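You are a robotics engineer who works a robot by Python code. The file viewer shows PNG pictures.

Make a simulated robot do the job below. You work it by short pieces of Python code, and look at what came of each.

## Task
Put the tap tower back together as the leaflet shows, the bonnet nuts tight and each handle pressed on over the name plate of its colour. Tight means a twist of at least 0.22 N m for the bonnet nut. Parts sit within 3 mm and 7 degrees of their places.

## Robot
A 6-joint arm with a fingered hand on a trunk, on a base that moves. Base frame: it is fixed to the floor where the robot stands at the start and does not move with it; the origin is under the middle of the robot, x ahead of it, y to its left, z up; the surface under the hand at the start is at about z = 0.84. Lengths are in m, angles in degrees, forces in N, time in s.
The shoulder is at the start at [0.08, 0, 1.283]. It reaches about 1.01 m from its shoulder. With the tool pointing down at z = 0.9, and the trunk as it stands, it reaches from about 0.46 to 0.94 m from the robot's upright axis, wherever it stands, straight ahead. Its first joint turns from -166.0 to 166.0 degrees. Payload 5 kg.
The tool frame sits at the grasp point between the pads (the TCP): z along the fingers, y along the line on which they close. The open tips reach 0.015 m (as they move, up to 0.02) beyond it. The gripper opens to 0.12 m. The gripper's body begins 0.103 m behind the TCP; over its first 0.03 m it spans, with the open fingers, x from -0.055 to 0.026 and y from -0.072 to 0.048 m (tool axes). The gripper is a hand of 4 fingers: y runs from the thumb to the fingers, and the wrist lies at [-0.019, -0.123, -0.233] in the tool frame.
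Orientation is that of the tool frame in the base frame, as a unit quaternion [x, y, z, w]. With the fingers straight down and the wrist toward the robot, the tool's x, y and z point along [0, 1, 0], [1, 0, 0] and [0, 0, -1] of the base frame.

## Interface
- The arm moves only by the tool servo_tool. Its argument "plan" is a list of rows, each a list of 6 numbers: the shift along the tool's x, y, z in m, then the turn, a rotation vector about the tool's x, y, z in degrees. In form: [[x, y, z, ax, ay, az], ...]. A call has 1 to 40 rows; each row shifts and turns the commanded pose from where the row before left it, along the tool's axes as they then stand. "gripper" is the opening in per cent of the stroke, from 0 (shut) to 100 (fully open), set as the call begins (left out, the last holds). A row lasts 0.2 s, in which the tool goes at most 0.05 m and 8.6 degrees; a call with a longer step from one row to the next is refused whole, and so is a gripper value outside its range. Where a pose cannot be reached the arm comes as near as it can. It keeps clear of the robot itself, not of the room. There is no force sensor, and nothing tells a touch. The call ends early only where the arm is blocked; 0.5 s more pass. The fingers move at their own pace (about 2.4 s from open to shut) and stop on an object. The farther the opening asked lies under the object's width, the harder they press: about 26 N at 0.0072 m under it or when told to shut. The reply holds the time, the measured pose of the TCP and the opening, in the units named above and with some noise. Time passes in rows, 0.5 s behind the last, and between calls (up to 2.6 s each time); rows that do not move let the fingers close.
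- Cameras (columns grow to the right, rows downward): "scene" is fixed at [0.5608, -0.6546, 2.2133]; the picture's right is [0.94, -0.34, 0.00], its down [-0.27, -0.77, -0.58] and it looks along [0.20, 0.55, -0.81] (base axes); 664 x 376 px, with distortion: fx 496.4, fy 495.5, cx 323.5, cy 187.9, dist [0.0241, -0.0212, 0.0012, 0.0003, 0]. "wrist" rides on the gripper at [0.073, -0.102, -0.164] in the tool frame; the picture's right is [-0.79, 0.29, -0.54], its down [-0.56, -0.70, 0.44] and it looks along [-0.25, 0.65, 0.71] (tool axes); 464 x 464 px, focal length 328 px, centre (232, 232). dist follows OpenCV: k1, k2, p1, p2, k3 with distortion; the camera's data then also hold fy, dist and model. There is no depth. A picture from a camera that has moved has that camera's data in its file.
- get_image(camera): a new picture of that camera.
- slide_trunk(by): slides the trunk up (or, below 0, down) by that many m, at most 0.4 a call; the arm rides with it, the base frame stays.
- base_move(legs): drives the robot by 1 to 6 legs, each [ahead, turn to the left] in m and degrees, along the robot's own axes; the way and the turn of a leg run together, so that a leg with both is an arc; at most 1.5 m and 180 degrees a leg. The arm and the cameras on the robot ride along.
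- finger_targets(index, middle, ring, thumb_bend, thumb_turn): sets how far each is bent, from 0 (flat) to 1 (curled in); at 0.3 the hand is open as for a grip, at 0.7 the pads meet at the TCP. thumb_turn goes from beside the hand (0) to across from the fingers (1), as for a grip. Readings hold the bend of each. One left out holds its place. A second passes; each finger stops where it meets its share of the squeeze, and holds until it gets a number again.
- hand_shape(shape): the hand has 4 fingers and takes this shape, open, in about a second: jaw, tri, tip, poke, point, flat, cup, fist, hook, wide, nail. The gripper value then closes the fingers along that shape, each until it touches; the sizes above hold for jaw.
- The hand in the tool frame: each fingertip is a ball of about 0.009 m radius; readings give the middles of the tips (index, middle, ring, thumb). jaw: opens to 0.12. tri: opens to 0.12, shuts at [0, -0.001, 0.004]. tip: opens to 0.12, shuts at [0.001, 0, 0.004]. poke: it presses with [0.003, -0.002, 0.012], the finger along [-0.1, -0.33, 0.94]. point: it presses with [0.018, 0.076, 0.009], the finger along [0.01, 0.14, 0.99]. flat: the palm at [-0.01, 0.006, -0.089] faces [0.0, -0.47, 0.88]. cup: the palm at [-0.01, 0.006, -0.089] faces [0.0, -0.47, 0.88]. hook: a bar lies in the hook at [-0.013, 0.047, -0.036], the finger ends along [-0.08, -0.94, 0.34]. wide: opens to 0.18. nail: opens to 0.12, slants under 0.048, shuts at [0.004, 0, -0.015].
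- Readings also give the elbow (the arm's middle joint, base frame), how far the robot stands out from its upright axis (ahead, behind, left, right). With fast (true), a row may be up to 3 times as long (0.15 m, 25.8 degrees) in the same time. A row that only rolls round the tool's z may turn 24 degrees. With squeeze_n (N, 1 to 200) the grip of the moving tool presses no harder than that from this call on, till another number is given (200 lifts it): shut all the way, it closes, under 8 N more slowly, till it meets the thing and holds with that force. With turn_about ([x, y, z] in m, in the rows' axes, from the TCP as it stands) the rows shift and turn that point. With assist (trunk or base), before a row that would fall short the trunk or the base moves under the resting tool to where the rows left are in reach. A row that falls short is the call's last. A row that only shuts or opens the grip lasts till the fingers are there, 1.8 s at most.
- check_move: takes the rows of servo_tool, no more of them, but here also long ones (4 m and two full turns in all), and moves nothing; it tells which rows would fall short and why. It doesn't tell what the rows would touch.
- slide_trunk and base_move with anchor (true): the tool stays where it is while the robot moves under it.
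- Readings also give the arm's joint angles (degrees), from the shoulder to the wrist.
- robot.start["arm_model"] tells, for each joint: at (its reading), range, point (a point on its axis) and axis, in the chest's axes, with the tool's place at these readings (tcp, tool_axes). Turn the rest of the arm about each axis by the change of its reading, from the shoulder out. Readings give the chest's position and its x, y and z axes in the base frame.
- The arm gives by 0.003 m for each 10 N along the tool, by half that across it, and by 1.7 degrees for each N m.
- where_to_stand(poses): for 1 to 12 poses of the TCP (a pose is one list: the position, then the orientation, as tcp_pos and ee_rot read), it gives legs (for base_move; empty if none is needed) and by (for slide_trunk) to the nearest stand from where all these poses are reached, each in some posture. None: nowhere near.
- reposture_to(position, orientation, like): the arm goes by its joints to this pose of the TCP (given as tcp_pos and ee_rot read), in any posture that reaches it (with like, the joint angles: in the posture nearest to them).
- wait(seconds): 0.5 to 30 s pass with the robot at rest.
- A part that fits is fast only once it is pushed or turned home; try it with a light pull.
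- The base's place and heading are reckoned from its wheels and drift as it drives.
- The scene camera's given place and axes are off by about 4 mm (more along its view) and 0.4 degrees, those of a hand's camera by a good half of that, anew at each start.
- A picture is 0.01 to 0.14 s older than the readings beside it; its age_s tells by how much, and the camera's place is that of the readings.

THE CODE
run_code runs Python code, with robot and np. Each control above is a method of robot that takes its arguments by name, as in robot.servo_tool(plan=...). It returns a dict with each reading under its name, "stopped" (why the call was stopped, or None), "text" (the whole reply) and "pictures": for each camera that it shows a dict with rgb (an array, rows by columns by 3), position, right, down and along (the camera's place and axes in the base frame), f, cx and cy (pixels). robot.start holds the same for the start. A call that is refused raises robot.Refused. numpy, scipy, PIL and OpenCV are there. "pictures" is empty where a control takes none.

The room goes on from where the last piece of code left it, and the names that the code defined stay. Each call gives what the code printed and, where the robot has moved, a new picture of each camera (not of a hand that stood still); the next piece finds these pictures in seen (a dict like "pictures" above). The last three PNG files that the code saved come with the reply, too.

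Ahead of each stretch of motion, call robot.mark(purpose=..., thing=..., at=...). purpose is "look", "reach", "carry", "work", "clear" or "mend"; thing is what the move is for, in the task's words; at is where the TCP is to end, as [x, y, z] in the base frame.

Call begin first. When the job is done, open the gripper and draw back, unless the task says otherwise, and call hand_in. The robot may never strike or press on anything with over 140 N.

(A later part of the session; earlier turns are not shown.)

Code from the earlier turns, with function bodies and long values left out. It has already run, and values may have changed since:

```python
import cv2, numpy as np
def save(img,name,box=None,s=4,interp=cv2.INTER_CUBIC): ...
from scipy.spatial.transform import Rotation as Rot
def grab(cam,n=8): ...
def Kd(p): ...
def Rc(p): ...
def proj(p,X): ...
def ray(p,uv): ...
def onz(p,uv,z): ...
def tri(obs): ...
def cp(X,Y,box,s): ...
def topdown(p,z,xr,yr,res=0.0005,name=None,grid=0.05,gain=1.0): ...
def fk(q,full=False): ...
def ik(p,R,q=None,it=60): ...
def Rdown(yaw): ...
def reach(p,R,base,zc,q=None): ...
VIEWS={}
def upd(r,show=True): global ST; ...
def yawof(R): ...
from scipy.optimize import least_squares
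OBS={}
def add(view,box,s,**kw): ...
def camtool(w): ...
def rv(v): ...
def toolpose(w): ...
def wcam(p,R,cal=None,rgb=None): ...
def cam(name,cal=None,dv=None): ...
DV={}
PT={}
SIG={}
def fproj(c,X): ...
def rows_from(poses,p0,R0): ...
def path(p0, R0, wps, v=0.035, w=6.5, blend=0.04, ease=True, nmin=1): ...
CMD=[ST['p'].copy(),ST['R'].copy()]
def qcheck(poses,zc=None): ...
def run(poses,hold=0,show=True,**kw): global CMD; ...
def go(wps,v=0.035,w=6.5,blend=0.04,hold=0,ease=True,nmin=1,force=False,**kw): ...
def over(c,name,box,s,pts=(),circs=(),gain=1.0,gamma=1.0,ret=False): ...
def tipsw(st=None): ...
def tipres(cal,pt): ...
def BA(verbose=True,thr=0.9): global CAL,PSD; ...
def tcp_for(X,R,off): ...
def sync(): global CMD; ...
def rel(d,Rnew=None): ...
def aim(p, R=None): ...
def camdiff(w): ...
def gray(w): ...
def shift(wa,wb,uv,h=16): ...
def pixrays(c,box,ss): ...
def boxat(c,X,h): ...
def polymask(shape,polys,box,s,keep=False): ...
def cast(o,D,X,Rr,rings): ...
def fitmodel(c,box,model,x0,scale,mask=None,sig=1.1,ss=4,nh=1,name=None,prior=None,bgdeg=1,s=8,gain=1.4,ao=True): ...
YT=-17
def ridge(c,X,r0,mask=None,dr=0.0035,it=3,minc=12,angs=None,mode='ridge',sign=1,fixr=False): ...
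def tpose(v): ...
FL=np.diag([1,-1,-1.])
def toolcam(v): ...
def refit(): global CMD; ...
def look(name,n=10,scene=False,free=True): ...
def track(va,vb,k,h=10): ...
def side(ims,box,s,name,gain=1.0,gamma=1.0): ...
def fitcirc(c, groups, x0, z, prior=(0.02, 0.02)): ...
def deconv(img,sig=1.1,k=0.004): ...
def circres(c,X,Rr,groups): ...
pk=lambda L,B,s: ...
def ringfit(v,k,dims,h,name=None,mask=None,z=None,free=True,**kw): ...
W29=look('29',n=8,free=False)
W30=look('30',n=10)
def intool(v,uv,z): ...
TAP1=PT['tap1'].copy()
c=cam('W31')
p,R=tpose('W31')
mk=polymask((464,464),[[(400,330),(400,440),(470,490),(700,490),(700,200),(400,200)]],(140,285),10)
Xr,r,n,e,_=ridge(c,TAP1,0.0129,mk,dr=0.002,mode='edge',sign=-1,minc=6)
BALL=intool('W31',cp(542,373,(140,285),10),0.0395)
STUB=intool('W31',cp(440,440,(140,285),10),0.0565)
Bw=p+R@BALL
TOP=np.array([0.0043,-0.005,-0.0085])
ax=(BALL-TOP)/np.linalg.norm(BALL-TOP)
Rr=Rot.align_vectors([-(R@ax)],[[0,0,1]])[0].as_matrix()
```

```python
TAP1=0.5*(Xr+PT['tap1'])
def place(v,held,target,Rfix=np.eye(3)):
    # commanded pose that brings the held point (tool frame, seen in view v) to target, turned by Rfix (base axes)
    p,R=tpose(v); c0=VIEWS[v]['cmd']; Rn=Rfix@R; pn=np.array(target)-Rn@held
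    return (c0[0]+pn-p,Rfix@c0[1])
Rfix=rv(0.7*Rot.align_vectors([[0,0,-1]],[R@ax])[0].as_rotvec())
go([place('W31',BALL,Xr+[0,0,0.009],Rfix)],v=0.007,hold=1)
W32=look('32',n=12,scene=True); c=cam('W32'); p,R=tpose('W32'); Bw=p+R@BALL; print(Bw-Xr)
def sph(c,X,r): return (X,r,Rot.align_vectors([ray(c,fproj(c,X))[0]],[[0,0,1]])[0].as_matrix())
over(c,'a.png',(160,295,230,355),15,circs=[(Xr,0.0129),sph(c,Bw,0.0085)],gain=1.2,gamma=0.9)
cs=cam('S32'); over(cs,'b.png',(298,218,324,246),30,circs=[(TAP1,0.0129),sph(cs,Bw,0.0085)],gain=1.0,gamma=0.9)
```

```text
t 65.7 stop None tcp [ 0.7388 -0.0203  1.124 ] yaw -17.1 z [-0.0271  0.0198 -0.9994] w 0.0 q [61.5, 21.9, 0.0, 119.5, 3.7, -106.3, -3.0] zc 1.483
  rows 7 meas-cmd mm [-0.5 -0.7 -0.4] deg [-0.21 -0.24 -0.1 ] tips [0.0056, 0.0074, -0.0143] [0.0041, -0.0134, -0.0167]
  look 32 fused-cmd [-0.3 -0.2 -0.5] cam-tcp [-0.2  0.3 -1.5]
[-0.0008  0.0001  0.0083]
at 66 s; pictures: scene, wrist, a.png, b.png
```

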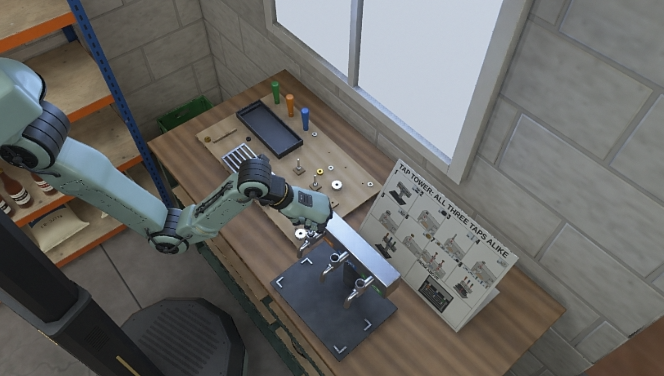

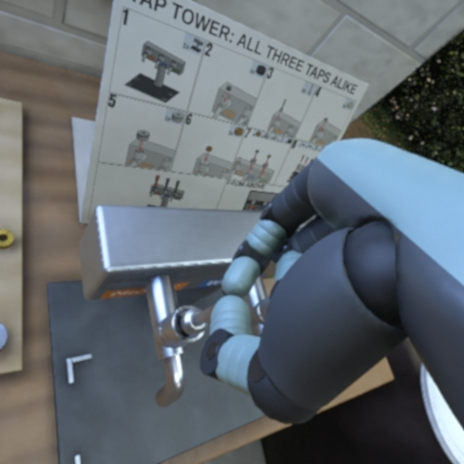

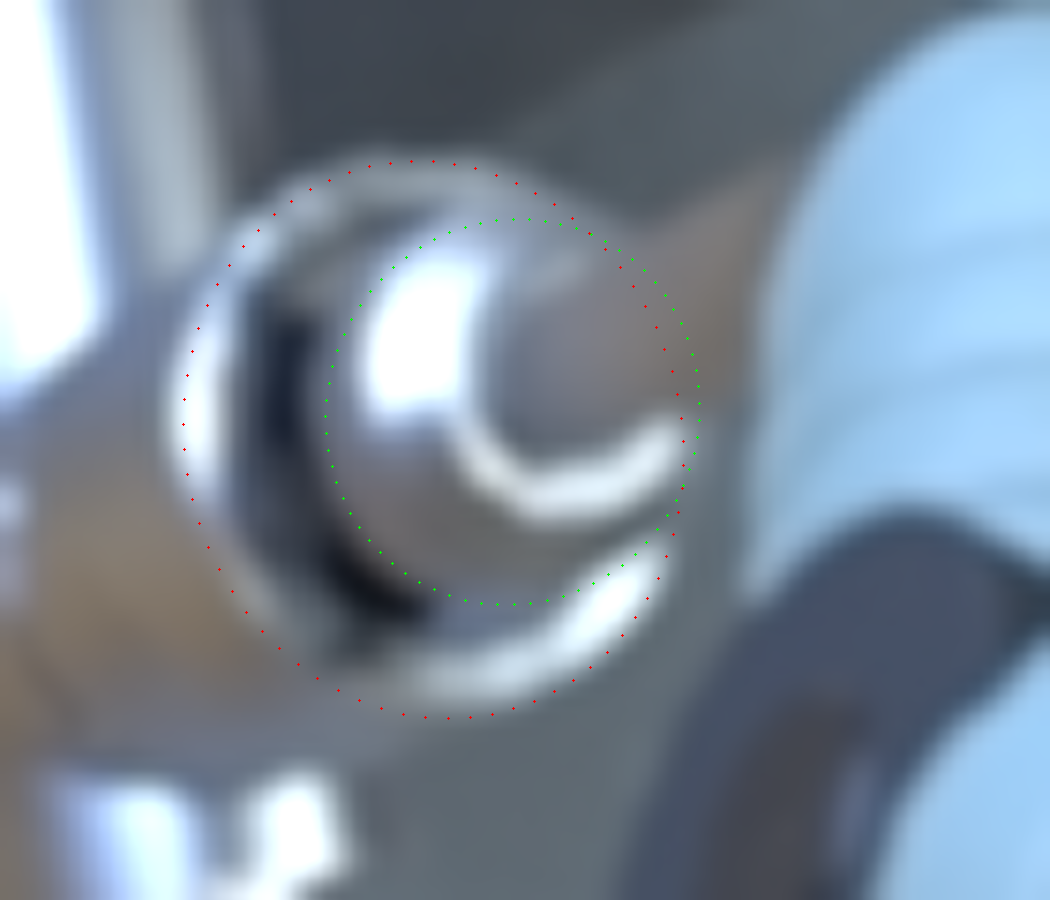

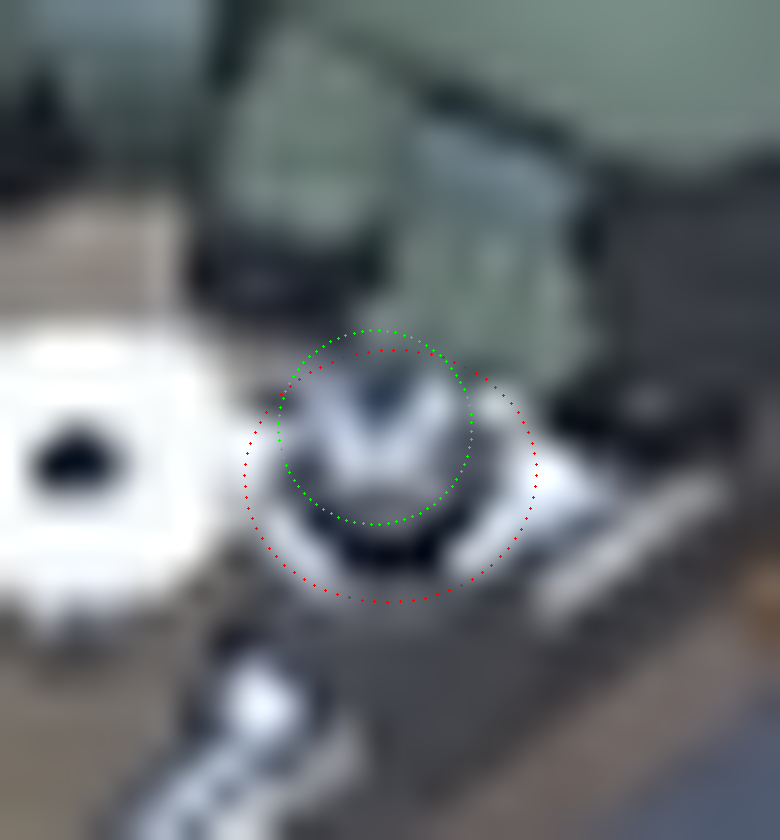

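```python
go([rel([0.001,0,-0.004]),rel([0.001,0,-0.017])],v=0.004,hold=1,blend=0.002)
W33=look('33',n=12,scene=True,free=False); c=cam('W33'); p,R=tpose('W33'); Bw=p+R@BALL; print(Bw-Xr)
over(c,'a.png',(168,285,238,345),15,circs=[(Xr,0.0129),sph(c,Bw,0.0085)],gain=1.3,gamma=0.9)
```

```text
t 67.5 stop None tcp [ 0.7404 -0.0196  1.1073] yaw -17.1 z [-0.0243  0.0194 -0.9995] w 0.0 q [61.3, 20.2, 0.0, 118.4, 3.6, -103.6, -3.1] zc 1.483
  rows 8 meas-cmd mm [0.2 0.1 0. ] deg [-0.25 -0.38 -0.1 ] tips [0.0056, 0.0074, -0.0143] [0.0035, -0.0125, -0.0159]
  look 33 fused-cmd [-0.1  0.2  0.2] cam-tcp [-0.5  0.3  0.3]
[ 0.0005  0.0005 -0.0081]
at 68 s; pictures: scene, wrist, a.png
```

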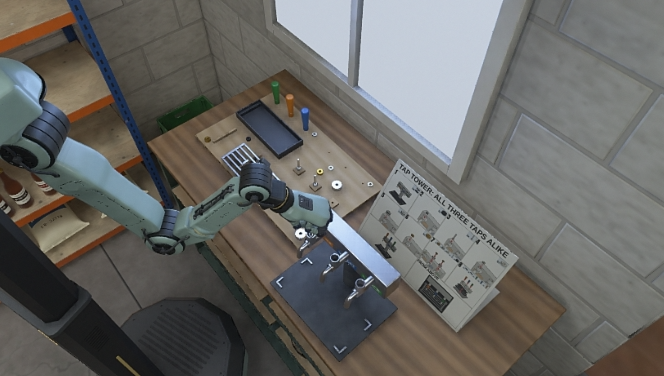

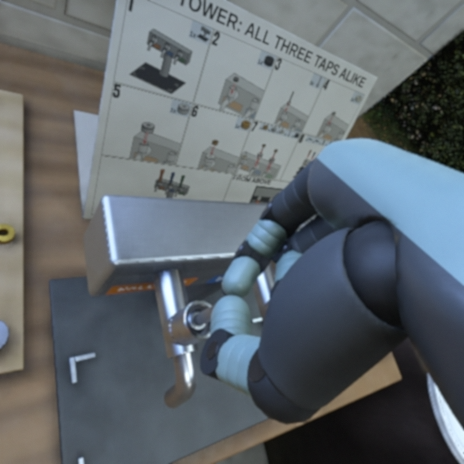

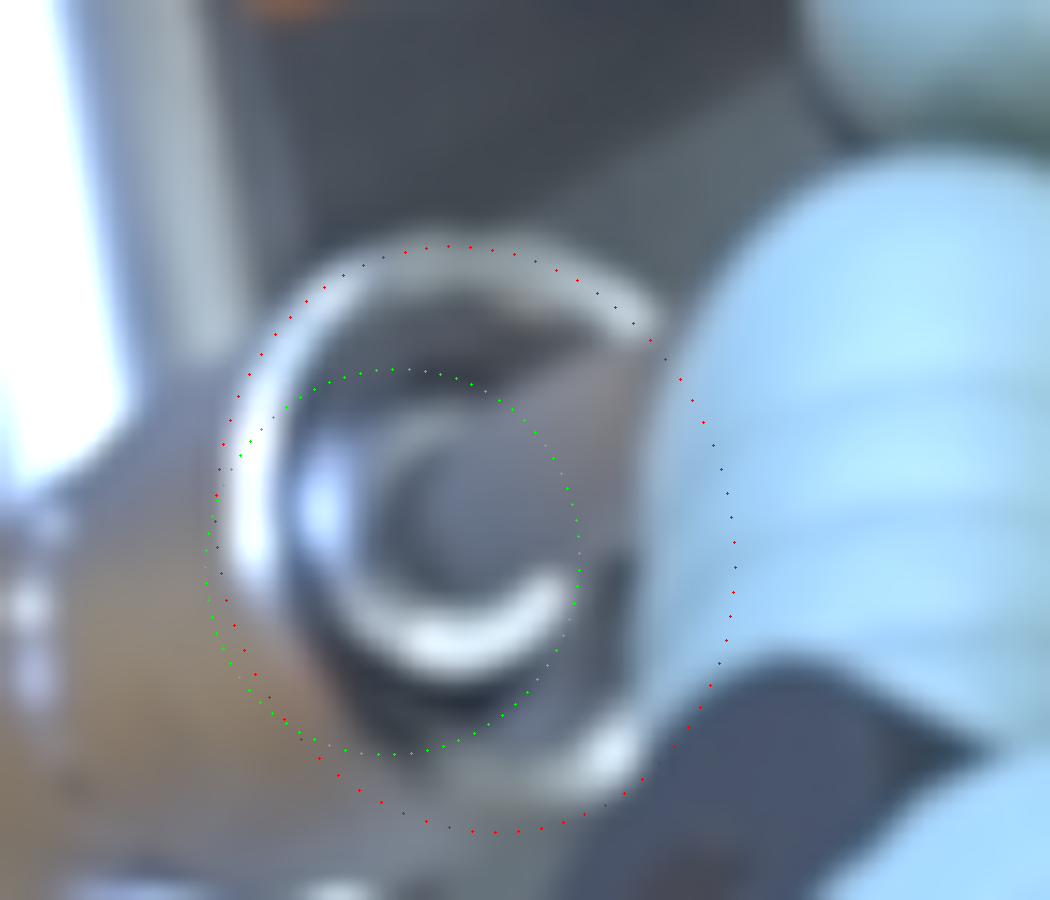

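```python
go([rel([0,0,-0.003])],v=0.002,ease=False); 
W34=look('34',n=6,free=False); print('ring',shift(W33,W34,(197,327),8),'rim',shift(W33,W34,(188,306),8))
robot.mark(purpose='clear',thing='lever in the orange tap',at=[0.74,-0.02,1.15])
run([],hold=1,gripper=24)
go([rel([0,0,0.02]),(CMD[0]+[0,0,0.045],Rdown(YT))],v=0.015,blend=0.01,hold=1)
W35=look('35',n=14,scene=True); c=cam('W35')
topz=TAP1[2]-0.0095+0.0495
over(c,'a.png',(145,290,235,370),12,pts=[np.r_[TAP1[:2],topz]],circs=[(TAP1,0.0129),(np.r_[TAP1[:2],topz],0.0037)],gain=1.2,gamma=0.9)
cs=cam('S35'); over(cs,'b.png',(298,215,324,246),28,circs=[(TAP1,0.0129),(np.r_[TAP1[:2],topz],0.0037)],gain=1.0,gamma=0.9)
```

```text
t 68.1 stop None tcp [ 0.74   -0.0208  1.1064] yaw -17.2 z [-0.0242  0.0194 -0.9995] w 0.0001 q [61.4, 20.1, 0.0, 118.2, 3.6, -103.2, -3.1] zc 1.4831
  rows 2 meas-cmd mm [-0.2 -1.1  2.1] deg [-0.25 -0.38 -0.26] tips [0.0056, 0.0074, -0.0143] [0.0017, -0.0136, -0.0155]
  look 34 fused-cmd [ 0.  -0.7  1.7] cam-tcp [ 0.5  0.9 -0.8]
ring (array([0.2046, 1.7039], dtype=float32), 0.9653475369934079) rim (array([0.0287, 0.3079], dtype=float32), 0.979324229854983)
t 69.6 stop None tcp [ 0.7389 -0.0199  1.1049] yaw -17.1 z [-0.0243  0.0194 -0.9995] w 0.0294 q [61.3, 20.0, 0.0, 118.1, 3.6, -103.1, -3.1] zc 1.483
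  rows 1 meas-cmd mm [-1.3 -0.2  0.6] deg [-0.25 -0.38 -0.1 ] tips [0.0041, 0.0222, -0.015] [0.0025, -0.0254, -0.0164]
t 71.0 stop None tcp [ 0.7402 -0.0199  1.1492] yaw -17.2 z [ 0.0044  0.0008 -1.    ] w 0.0294 q [61.2, 23.4, 0.0, 121.9, 3.3, -108.2, -3.0] zc 1.483
  rows 6 meas-cmd mm [-0.  -0.2 -0.1] deg [ 0.04 -0.25 -0.15] tips [0.0037, 0.024, -0.0146] [0.0025, -0.0254, -0.0164]
  look 35 fused-cmd [-0.  -0.1 -0.1] cam-tcp [-0.2  0.1 -0.5]
at 71 s; pictures: scene, wrist, a.png, b.png
```

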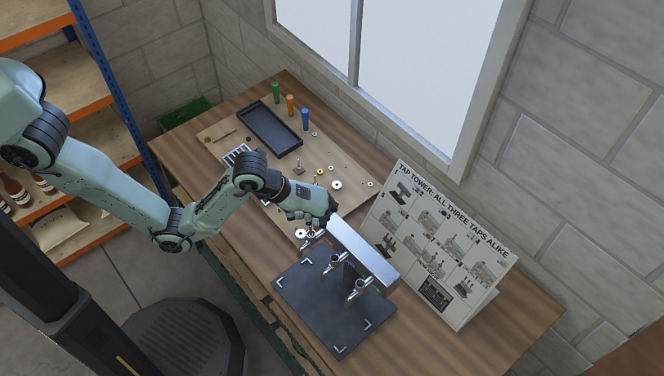

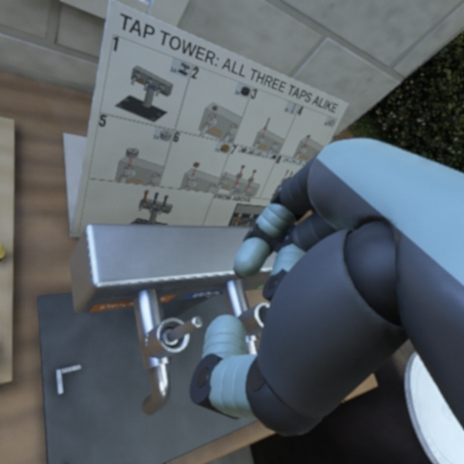

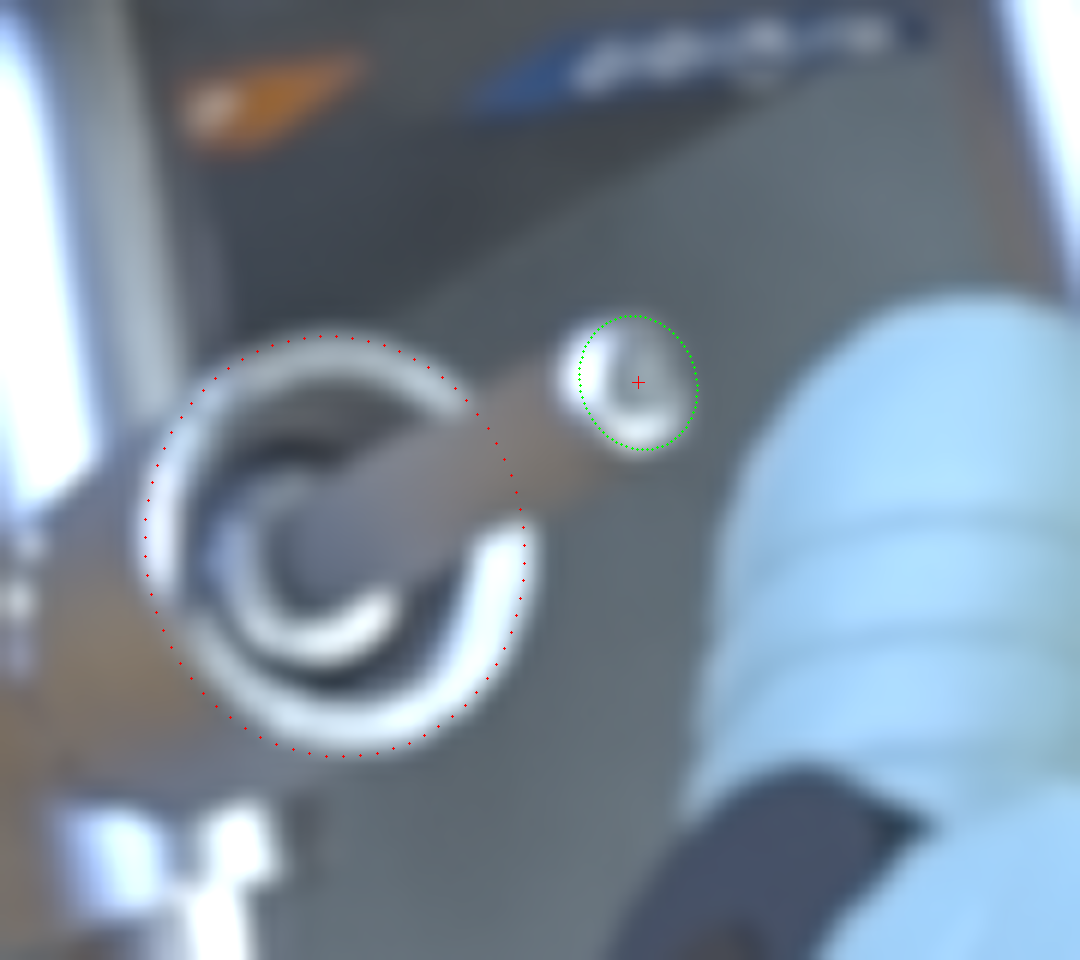

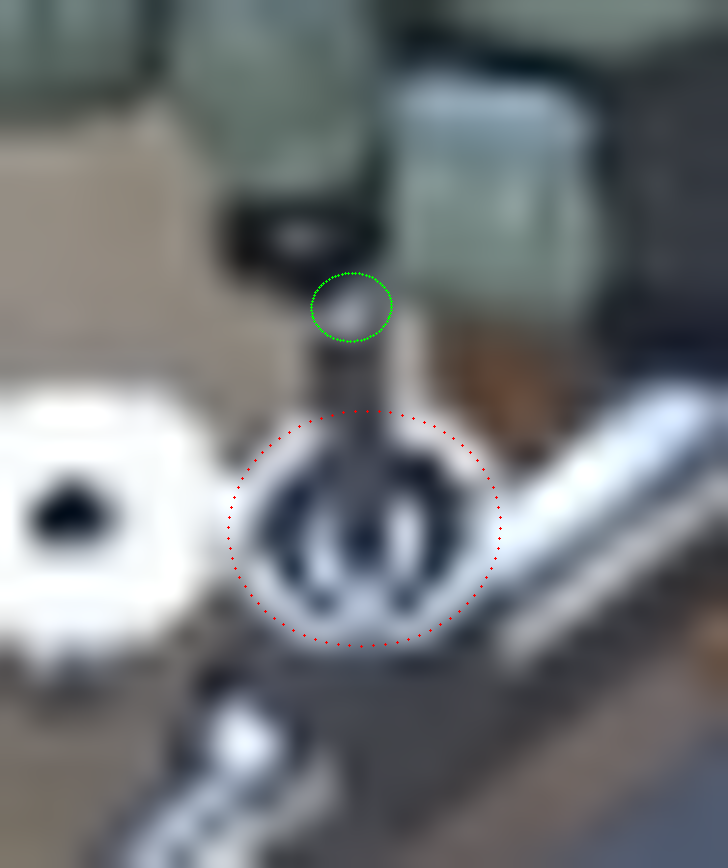

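```python
mk=polymask((464,464),[[(440,380),(440,560),(720,560),(720,300),(500,300)]],(145,290),12)
Xr,r,n,e,_=ridge(c,TAP1,0.0129,mk,dr=0.002,mode='edge',sign=-1,minc=6); print('rim',Xr,r,n,e); OBS[('W35','tap1')]=fproj(c,Xr)[0]; SIG[('W35','tap1')]=0.3
print('stem top',onz(c,cp(632,385,(145,290),12),topz))
NAILOFF=np.array([0.0037,-0.003,0])
YW=-22; R=Rdown(YW); p=tcp_for([*PT['wash2'][:2],0.878],R,NAILOFF)
robot.mark(purpose='reach',thing='white washer for the orange tap',at=[float(p[0]),float(p[1]),0.853])
wps=[((0.80,0.14,1.14),Rdown(-15)),((p[0]-0.01,p[1]-0.02,0.97),R),(p,R)]
print(qcheck(path(*CMD,wps,0.04,6.5,0.07)))
go(wps,v=0.04,blend=0.07,hold=1,gripper=24)
W36=look('36',n=12); c=cam('W36'); p,R=tpose('W36')
over(c,'a.png',(0,150,330,464),3.5,pts=[PT[k] for k in('wash2','brassM','wash3','lev2')],gain=1.2)
```

```text
rim [ 0.7377 -0.0157  1.0761] 0.0129362722313427 49 0.25020499370566607
stem top [[ 0.737  -0.0152  1.1161]]
(array([ 7,  7,  8,  9, 10, 13, 17, 21, 25, 29, 34, 38, 44, 50, 50, 46]), array([ 19.8371,  37.0029,   0.    ,  47.6219, -27.7387, -58.2611,  50.359 ]))
t 74.8 stop None tcp [0.9214 0.3307 0.8792] yaw -21.9 z [ 0.005   0.0034 -1.    ] w 0.0294 q [19.9, 36.6, 0.0, 48.4, -27.4, -58.3, 50.1] zc 1.483
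  rows 17 meas-cmd mm [-1.9  1.4  1.2] deg [ 0.19 -0.29  0.14] tips [0.0037, 0.024, -0.0146] [0.0025, -0.0254, -0.0164]
  look 36 fused-cmd [-0.7  0.7  0.4] cam-tcp [ 0.9  0.1 -0.7]
at 75 s; pictures: scene, wrist, a.png
```

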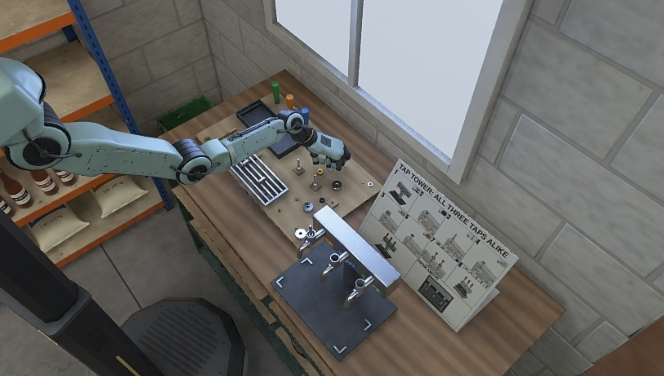

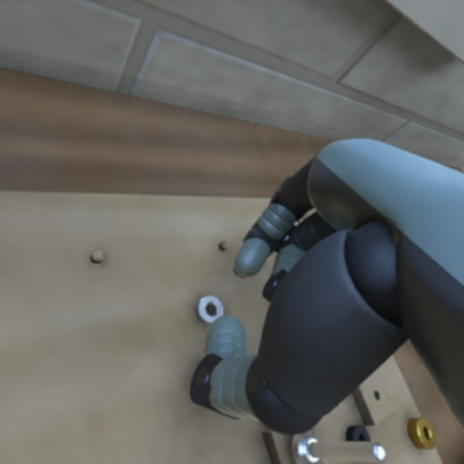

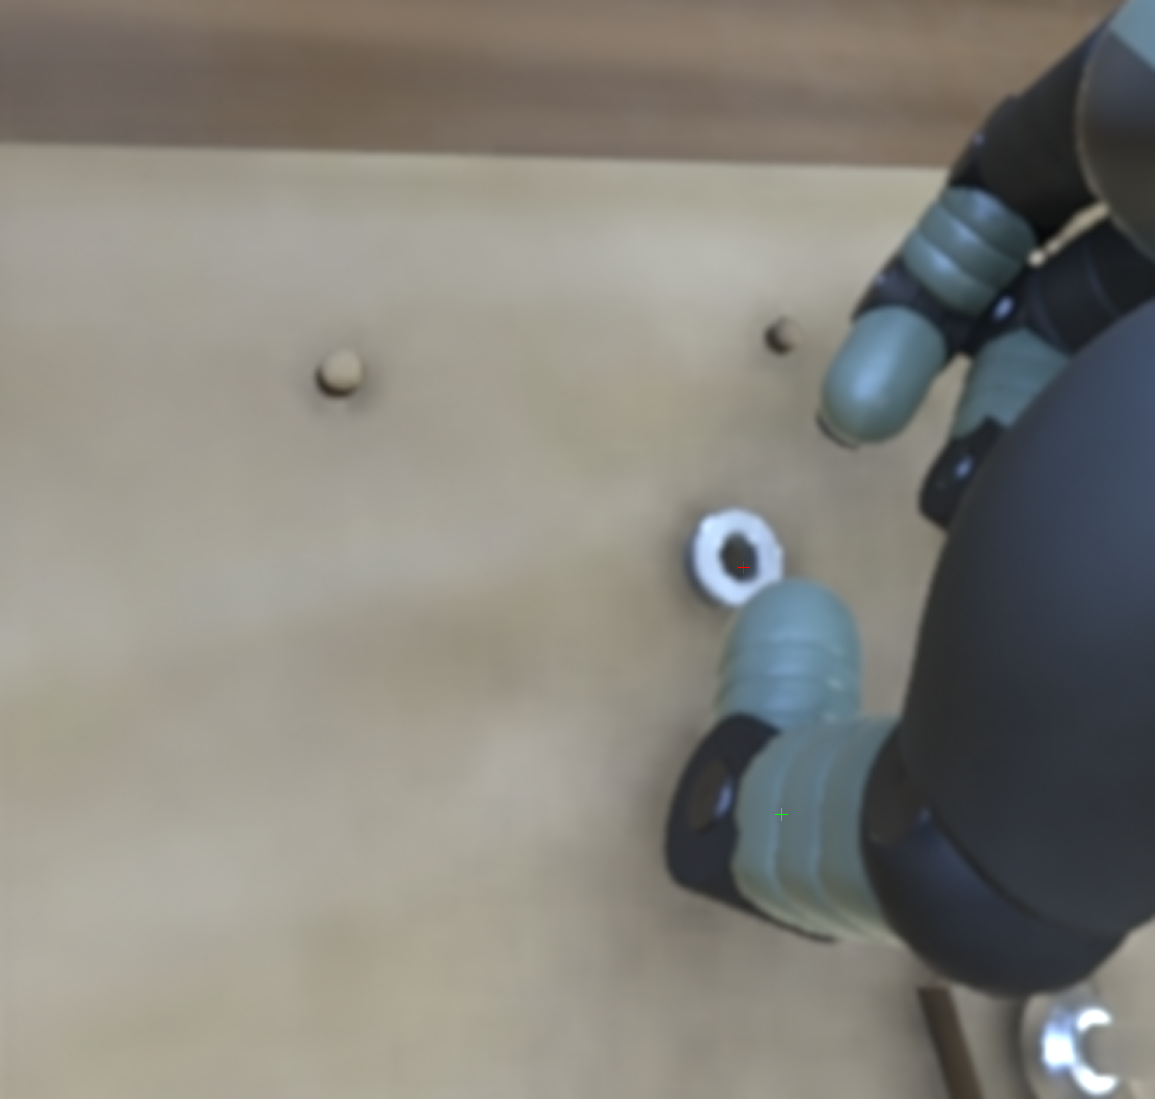

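```python
def thumbmask(v,grow=1):
    # mask of the hand's green pads, found by colour
    im=cv2.GaussianBlur(VIEWS[v]['rgb'].astype(np.float32),(0,0),0.7); m=((im[...,1]-im[...,0])>9)&((im[...,1]-im[...,2])>-16)&(im[...,1]>40)
    m=cv2.morphologyEx(m.astype(np.uint8),cv2.MORPH_OPEN,np.ones((5,5),np.uint8))
    return ~cv2.dilate(m,np.ones((2*grow+1,2*grow+1),np.uint8)).astype(bool)
X,dm,e=ringfit('W36',onz(c,(210.5,309),0.863)[0],(0.009,0.0044,0.0035),21,'a.png',mask=thumbmask('W36',2)); print(X,dm*1000,e)
OBS[('W36','wash2')]=fproj(c,X)[0]
over(c,'b.png',(280,390,464,464),7,pts=[PT[k] for k in('brassT','lev2','sealC')],gain=1.2)
```

```text
[0.9237 0.3346 0.863 ] [9.0689 4.1791 5.6047] 8.274900570560195
at 75 s; pictures: a.png, b.png
```

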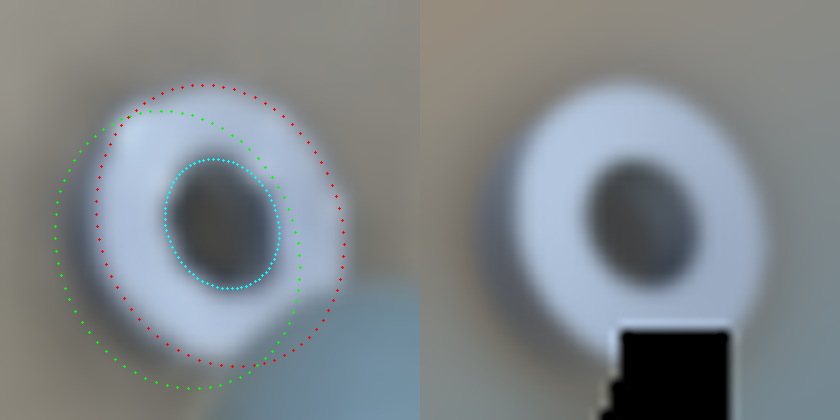

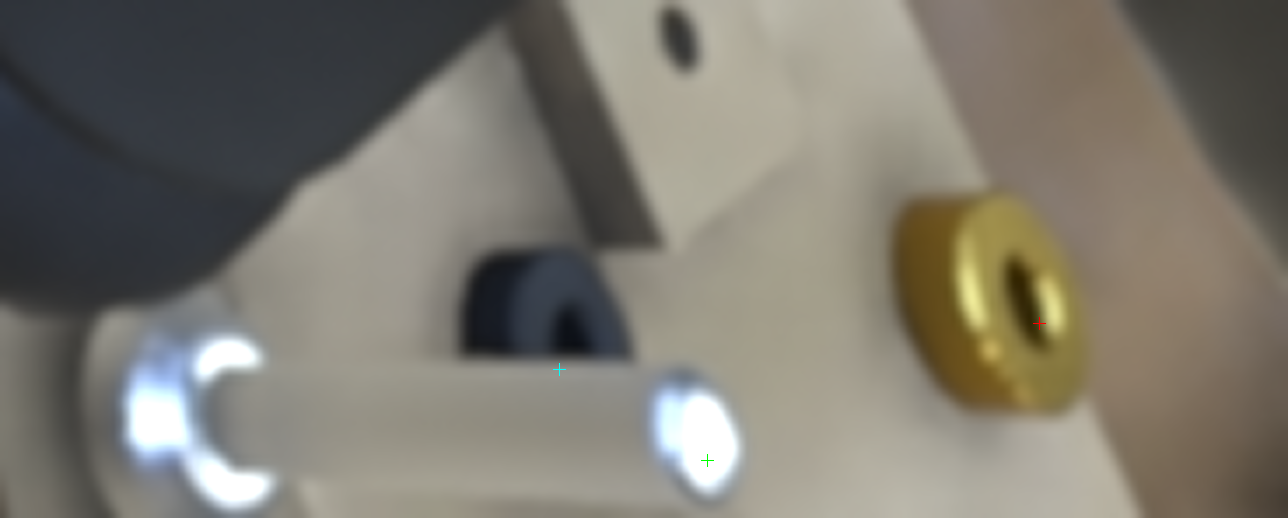

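```python
add('W36',(280,390),7,brassT=(1030,302),lev2=(700,437))
BA(); print(PT['wash2'],PT['tap1'],DV['W36']*1000)
c=cam('W36'); X=onz(c,OBS[('W36','wash2')],PT['wash2'][2])[0]; p,R=tpose('W36'); print('washer in tool',R.T@(X-p))
tp=place('W36',NAILOFF,[X[0],X[1],0.8525]); print(tp[0])
go([(np.r_[tp[0][:2],0.864],tp[1]),tp],v=0.008,blend=0.005,hold=0)
W37=look('37',n=6,free=False)
run([],hold=1,gripper=0,squeeze_n=5); print(ST['fingertips'])
W38=look('38',n=8,free=False)
side([W37['rgb'],W38['rgb']],(195,255,270,340),10,'a.png',gain=1.4)
```

```text
ht [0.0009 0.0033 0.0018] +- [0.0008 0.0012 0.0014]
hr [-0.002  -0.0003  0.0028] +- [0.0024 0.0021 0.0016]
f 0.0034 +- 0.0038
k1 0.0035 +- 0.0041
st [-0.0083 -0.0085 -0.002 ] +- [0.0029 0.0035 0.0045]
sr [-0.0032  0.0051 -0.007 ] +- [0.0017 0.0019 0.0022]
sf -0.0045 +- 0.0031
dr [-0.0016 -0.0003 -0.0072] +- [0.0009 0.0021 0.0029]
c [ 0.0228 -0.7042] +- [0.8205 0.8031]
rms 0.35 {('S0', 'plBL'): [2.8, -1.6], ('W0', 'plBL'): [-1.1, -0.1], ('W1', 'Lfl'): [-0.6, -1.0], ('W1', 'plBL'): [-1.2, -0.6], ('W1', 'hdBL'): [-1.9, 0.2], ('W2', 'trFR'): [1.5, -0.2]}
[0.924  0.3332 0.8613] [ 0.7384 -0.0168  1.0748] [-0.4631 -0.065  -0.1158  0.1924  0.1434 -0.6869]
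washer in tool [0.0036 0.0006 0.0171]
[0.9266 0.3281 0.8523]
t 76.2 stop None tcp [0.9277 0.3283 0.8521] yaw -21.9 z [ 0.005   0.0034 -1.    ] w 0.0294 q [20.2, 39.4, 0.0, 38.6, -29.6, -52.0, 53.8] zc 1.483
  rows 6 meas-cmd mm [ 1.1  0.2 -0.2] deg [ 0.18 -0.27  0.12] tips [0.0037, 0.024, -0.0146] [0.0025, -0.0254, -0.0164]
  look 37 fused-cmd [1.2 0.2 0.1] cam-tcp [ 0.2 -0.1  0.6]
t 77.9 stop None tcp [0.9264 0.3269 0.8532] yaw -21.9 z [ 0.005   0.0034 -1.    ] w 0.0105 q [20.2, 39.4, 0.0, 38.8, -29.6, -52.1, 53.8] zc 1.483
  rows 1 meas-cmd mm [-0.2 -1.2  0.9] deg [ 0.18 -0.27  0.12] tips [0.0044, 0.012, -0.0151] [0.0022, -0.0181, -0.0159]
[[0.0044, 0.012, -0.0151], [-0.0102, -0.0042, -0.0616], [-0.0328, -0.008, -0.0707], [0.0022, -0.0181, -0.0159]]
  look 38 fused-cmd [ 0.3 -0.6  0.9] cam-tcp [ 1.1  1.2 -0. ]
at 78 s; pictures: scene, wrist, a.png
```

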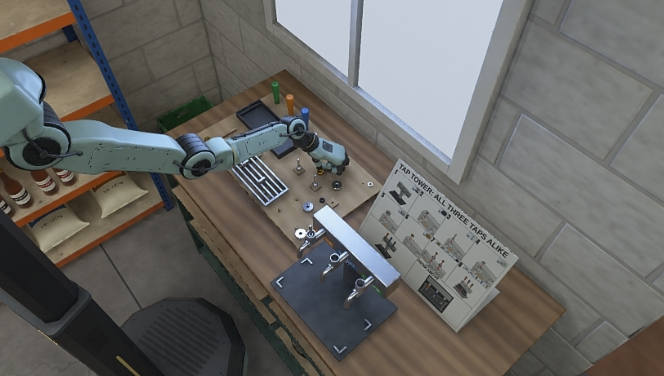

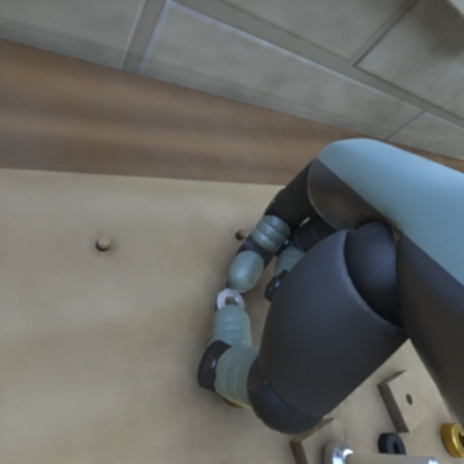

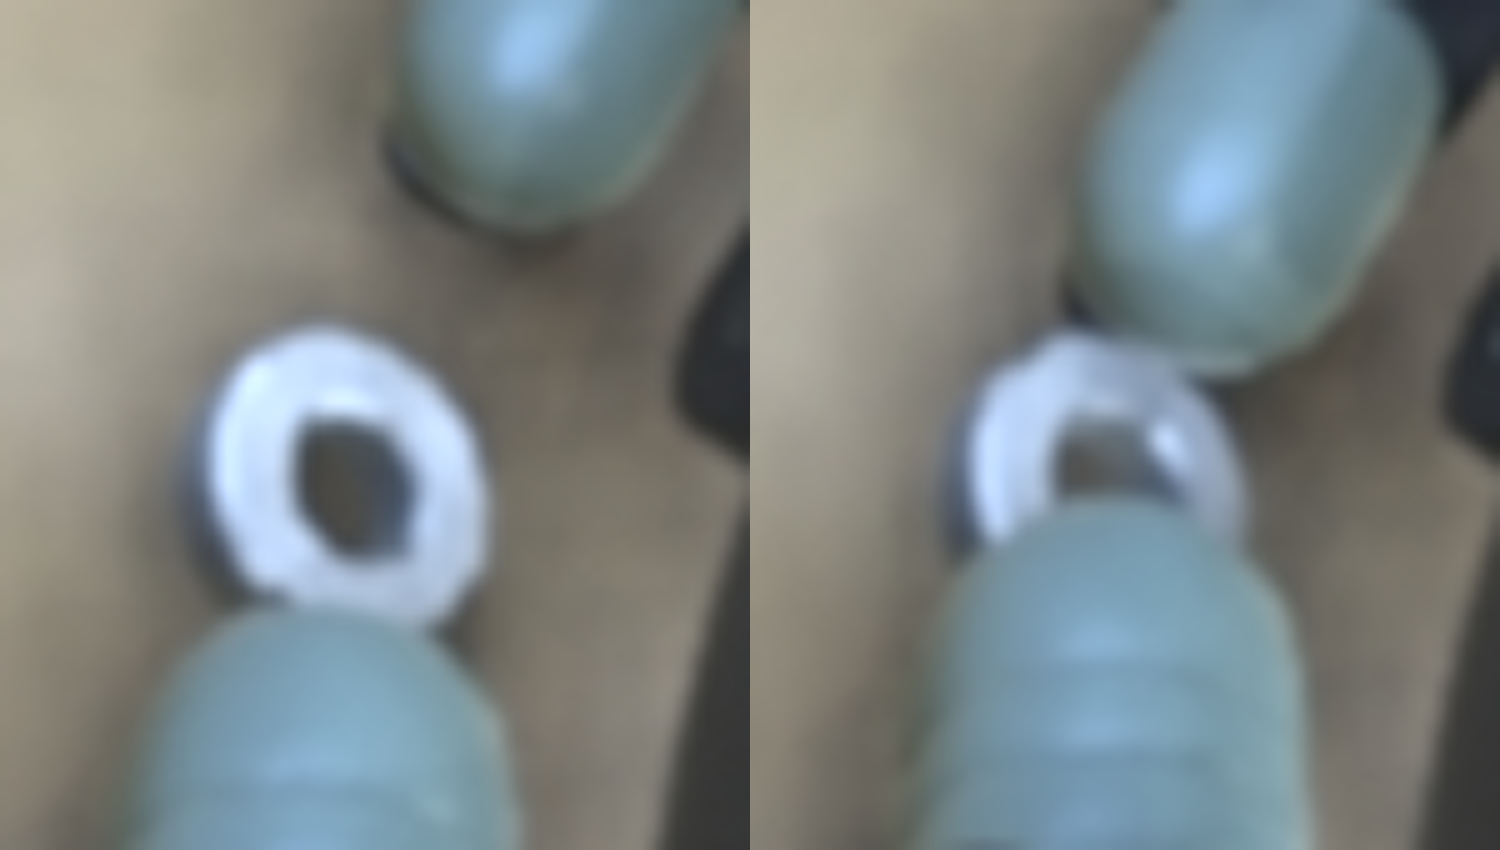

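```python
robot.mark(purpose='carry',thing='white washer for the orange tap',at=[0.74,-0.02,1.075])
go([rel([0,0,0.032])],v=0.008,ease=False); print(ST['fingertips'])
W39=look('39',n=12)
side([W38['rgb'],W39['rgb']],(195,255,270,340),10,'a.png',gain=1.4)
```

```text
t 79.3 stop None tcp [0.9266 0.3292 0.8841] yaw -21.9 z [ 0.005   0.0034 -1.    ] w 0.0107 q [20.1, 37.1, 0.0, 48.5, -27.2, -58.7, 49.5] zc 1.483
  rows 5 meas-cmd mm [-0.   1.1 -0.2] deg [ 0.18 -0.27  0.12] tips [0.0048, 0.0129, -0.0149] [0.0024, -0.0176, -0.0168]
[[0.0048, 0.0129, -0.0149], [-0.0109, -0.0042, -0.0628], [-0.0329, -0.0072, -0.0716], [0.0024, -0.0176, -0.0168]]
  look 39 fused-cmd [-0.   0.6 -0. ] cam-tcp [-0.1  0.4  0.3]
at 79 s; pictures: scene, wrist, a.png
```

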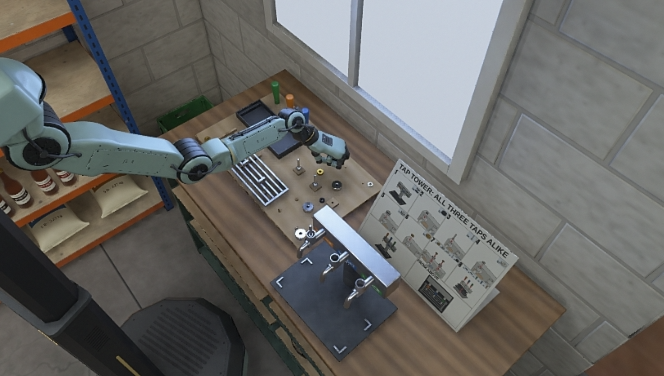

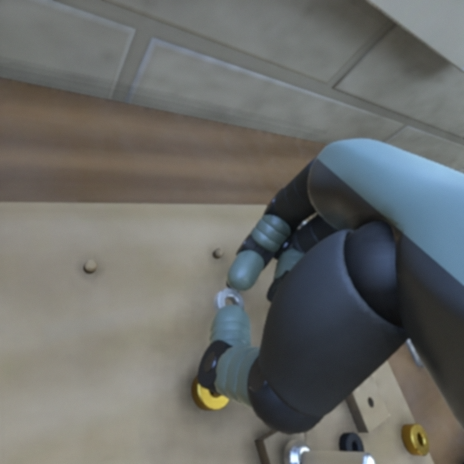

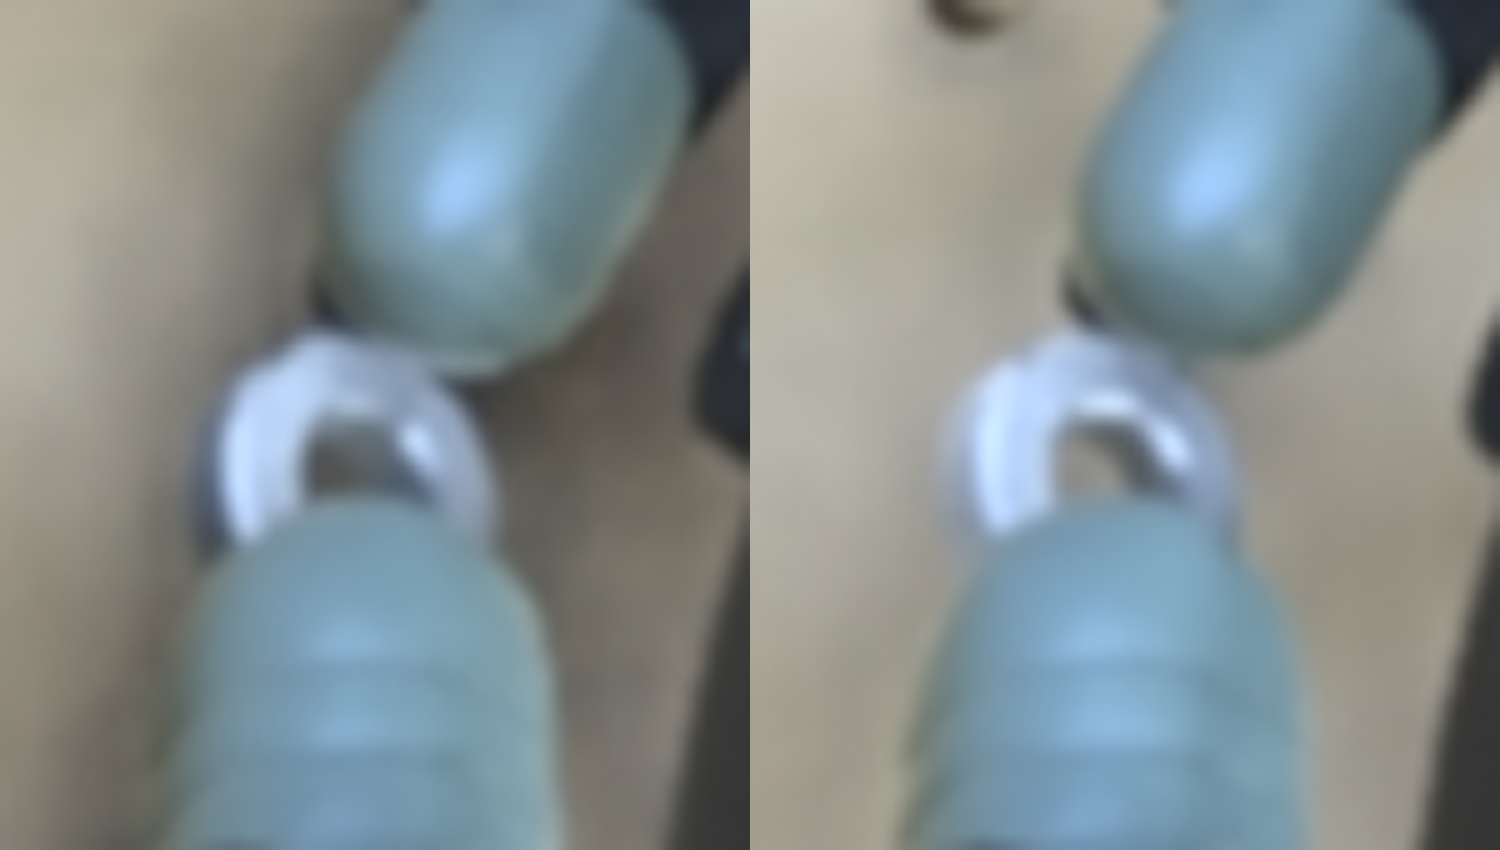

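```python
mk=polymask((464,464),[[(100,700),(200,620),(300,595),(400,610),(470,660),(520,850),(100,850)],[(380,0),(380,200),(480,250),(750,250),(750,0)]],(195,255),10)
X,dm,e=ringfit('W37',onz(cam('W37'),cp(352,485,(195,255),10),PT['wash2'][2])[0],(0.009,0.0044,0.004),22,None,mask=mk); print(dm*1000,e)
OBS[('W37','wash2')]=fproj(cam('W37'),X)[0]; SIG[('W37','wash2')]=0.3
for v in ('W20','W23','W26','W27'):
    for k in ('wash2','wash1','nutC','lev2','brassM'):
        u,cc,d=track('W19',v,k,h=14 if k!='lev2' else 8)
        if cc>0.95 and np.abs(d).max()<4: OBS[(v,k)]=u
OBS[('W26','lev1')]=np.array(cp(606,353,(160,255),8)); OBS[('W27','lev1')]=np.array(cp(537,548,(180,245),10))
BA(); 
for k in('wash2','lev1','ball1','tap1'): print(k,PT[k])
p37,R37=tpose('W37'); WT=R37.T@(PT['wash2']-p37); print('washer top in tool',WT)
WASH=intool('W39',OBS[('W37','wash2')]+[0.7,0.2],WT[2]); print(WASH)
zs=PT['lev1'][2]+tpose('W34')[0][2]-tpose('W28')[0][2]; print('stem top z',zs,zs-PT['tap1'][2])
c=cam('W35'); STEM1=onz(c,cp(632,385,(145,290),12),zs)[0]; Xr=onz(c,OBS[('W35','tap1')],PT['tap1'][2])[0]; print('stem-rim',STEM1-Xr); DSTEM=STEM1-Xr
R=Rdown(YT); p=tcp_for(PT['tap1']+DSTEM+[0,0,0.004+0.007],R,WASH); print(p)
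go([((0.91,0.31,1.0),Rdown(-21)),((0.80,0.12,1.14),Rdown(-18)),(p+[0,0,0.022],R),(p,R)],v=0.04,blend=0.07,hold=2)
W40=look('40',n=14); c=cam('W40'); p,R=tpose('W40')
over(c,'a.png',(165,275,255,355),12,circs=[(PT['tap1'],0.0129),(PT['tap1']+DSTEM,0.0037),(p+R@WASH,0.009),(p+R@WASH,0.0044)],gain=1.1,gamma=0.9)
```

```text
[9.2871 4.2979 8.1305] 7.5230929392753705
ht [0.0004 0.0035 0.0023] +- [0.0007 0.0011 0.0014]
hr [-0.0025 -0.0004  0.0024] +- [0.0022 0.002  0.0014]
f 0.003 +- 0.0036
k1 0.0035 +- 0.0039
st [-0.0091 -0.0092 -0.0022] +- [0.0028 0.0035 0.0045]
sr [-0.0037  0.0045 -0.0068] +- [0.0017 0.0018 0.002 ]
sf -0.0045 +- 0.0031
dr [-0.0017 -0.0006 -0.0068] +- [0.0008 0.002  0.0028]
c [ 0.0088 -0.5803] +- [0.8028 0.7963]
rms 0.33 {('S0', 'plBL'): [2.7, -1.6], ('W0', 'plBL'): [-1.0, -0.0], ('W1', 'nutC'): [-0.3, 1.1], ('W1', 'Lfl'): [-0.6, -0.9], ('W1', 'plBL'): [-1.1, -0.5], ('W1', 'hdBL'): [-1.8, 0.3], ('W2', 'trFR'): [1.5, -0.2]}
wash2 [0.9245 0.3332 0.861 ]
lev1 [0.8779 0.191  0.9205]
ball1 [0.8782 0.19   0.8715]
tap1 [ 0.7385 -0.0171  1.0746]
washer top in tool [ 0.0039 -0.0043 -0.0088]
[ 0.0034 -0.0041 -0.0088]
stem top z 1.1131488226998763 0.038576142208776254
stem-rim [-0.0002 -0.0001  0.0386]
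[ 0.7413 -0.0217  1.1154]
t 83.0 stop None tcp [ 0.7393 -0.0225  1.1151] yaw -17.2 z [ 0.0024 -0.0032 -1.    ] w 0.0085 q [61.4, 19.8, 0.0, 119.9, 3.1, -102.6, -3.5] zc 1.4831
  rows 18 meas-cmd mm [-2.  -0.8 -0.3] deg [-0.18 -0.14 -0.15] tips [0.0052, 0.0119, -0.0141] [0.0026, -0.0173, -0.0157]
  look 40 fused-cmd [-0.5 -0.3 -0.5] cam-tcp [ 2.   0.2 -1.7]
at 83 s; pictures: scene, wrist, a.png
```

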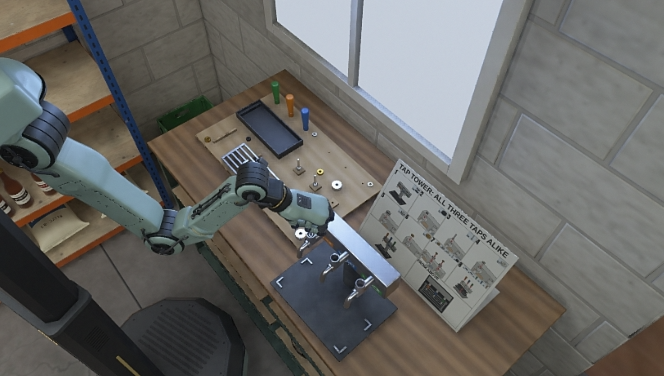

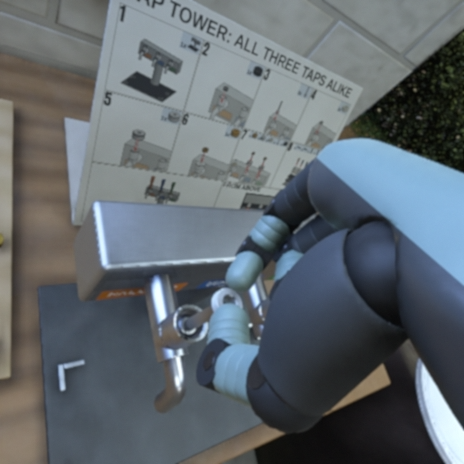

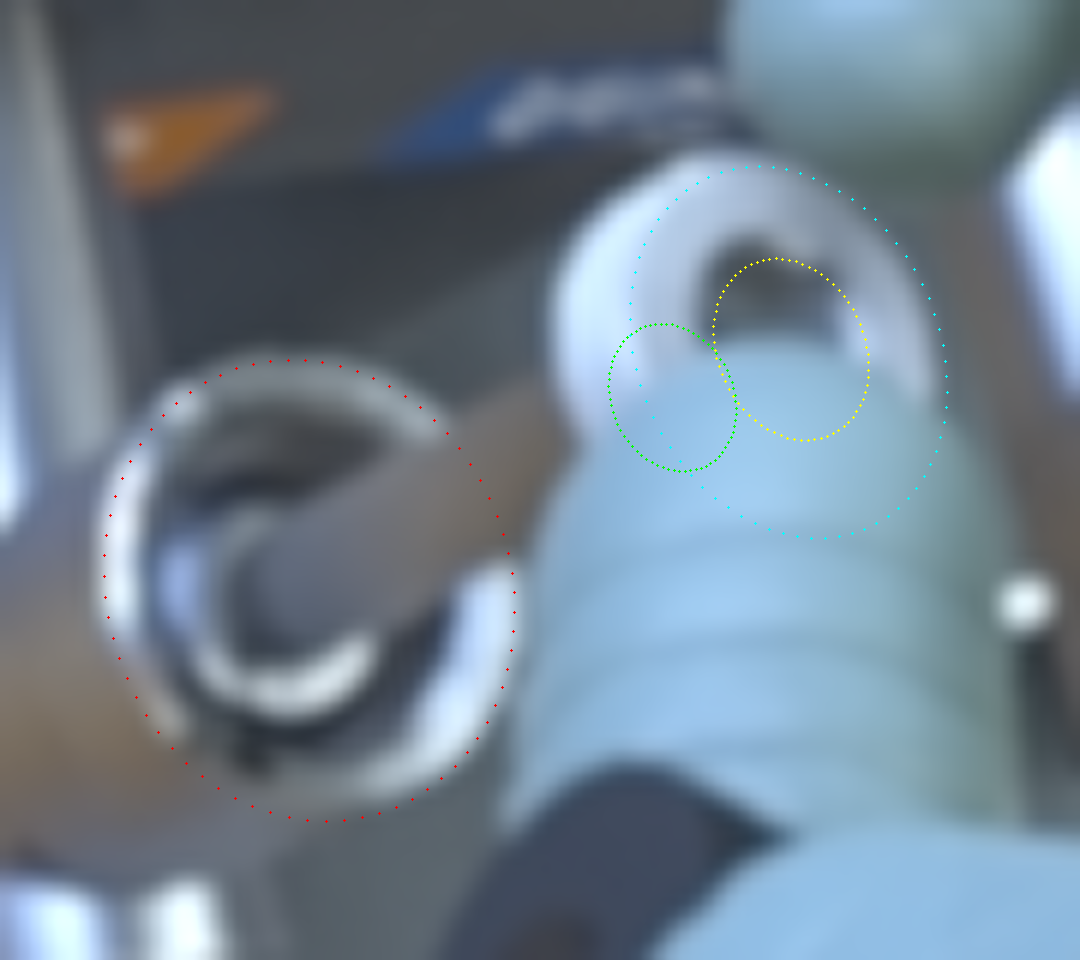

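```python
B=(165,275); ct=toolcam('W40'); zt_=0.0080
g=[(pk([(730,152),(800,175),(860,225),(905,290),(930,370)],B,12),0.0091,0),(pk([(556,320),(572,243),(620,192)],B,12),0.0091,None),(pk([(700,310),(715,260),(755,237)],B,12),0.0043,0)]
s=least_squares(lambda x:np.r_[circres(ct,np.r_[x[:2]/1000,zt_],np.eye(3),[(a,b,-x[2]/1000 if h is None else h) for a,b,h in g]),(x[2]-4.5)*0.5],[4,4,4.5],jac='3-point'); print(s.x,s.fun.round(1))
WASH=FL@np.r_[s.x[:2]/1000,zt_]; TH=s.x[2]/1000
mk=polymask((464,464),[[(440,400),(450,570),(530,570),(520,960),(1080,960),(1080,0),(540,0),(540,340)]],B,12)
Xr,r,n,e,pts=ridge(c,PT['tap1'],0.0129,mk,dr=0.002,mode='edge',sign=-1,minc=6,fixr=True); print('rim',Xr,r,n,e)
stem=Xr+DSTEM; print('stem-washer',stem-(p+R@WASH))
over(c,'a.png',(165,275,255,355),12,pts=list(pts),circs=[(Xr,0.0129),(stem,0.0037),(p+R@WASH,0.0091),(p+R@WASH,0.0043),(p+R@WASH-[0,0,TH],0.0091),(stem-[0,0,0.015],0.0037),(stem-[0,0,0.028],0.0037)],gain=1.1,gamma=0.9)
```

```text
[4.5817 3.6748 4.5701] [ 0.1  0.6  0.7  0.3 -0.5  0.2 -0.3 -0.5  0.8  0.1 -0.8  0. ]
rim [ 0.739  -0.0168  1.0746] 0.0129 41 0.14279353052015556
stem-washer [ 0.0002 -0.0003 -0.0096]
at 83 s; pictures: a.png
```

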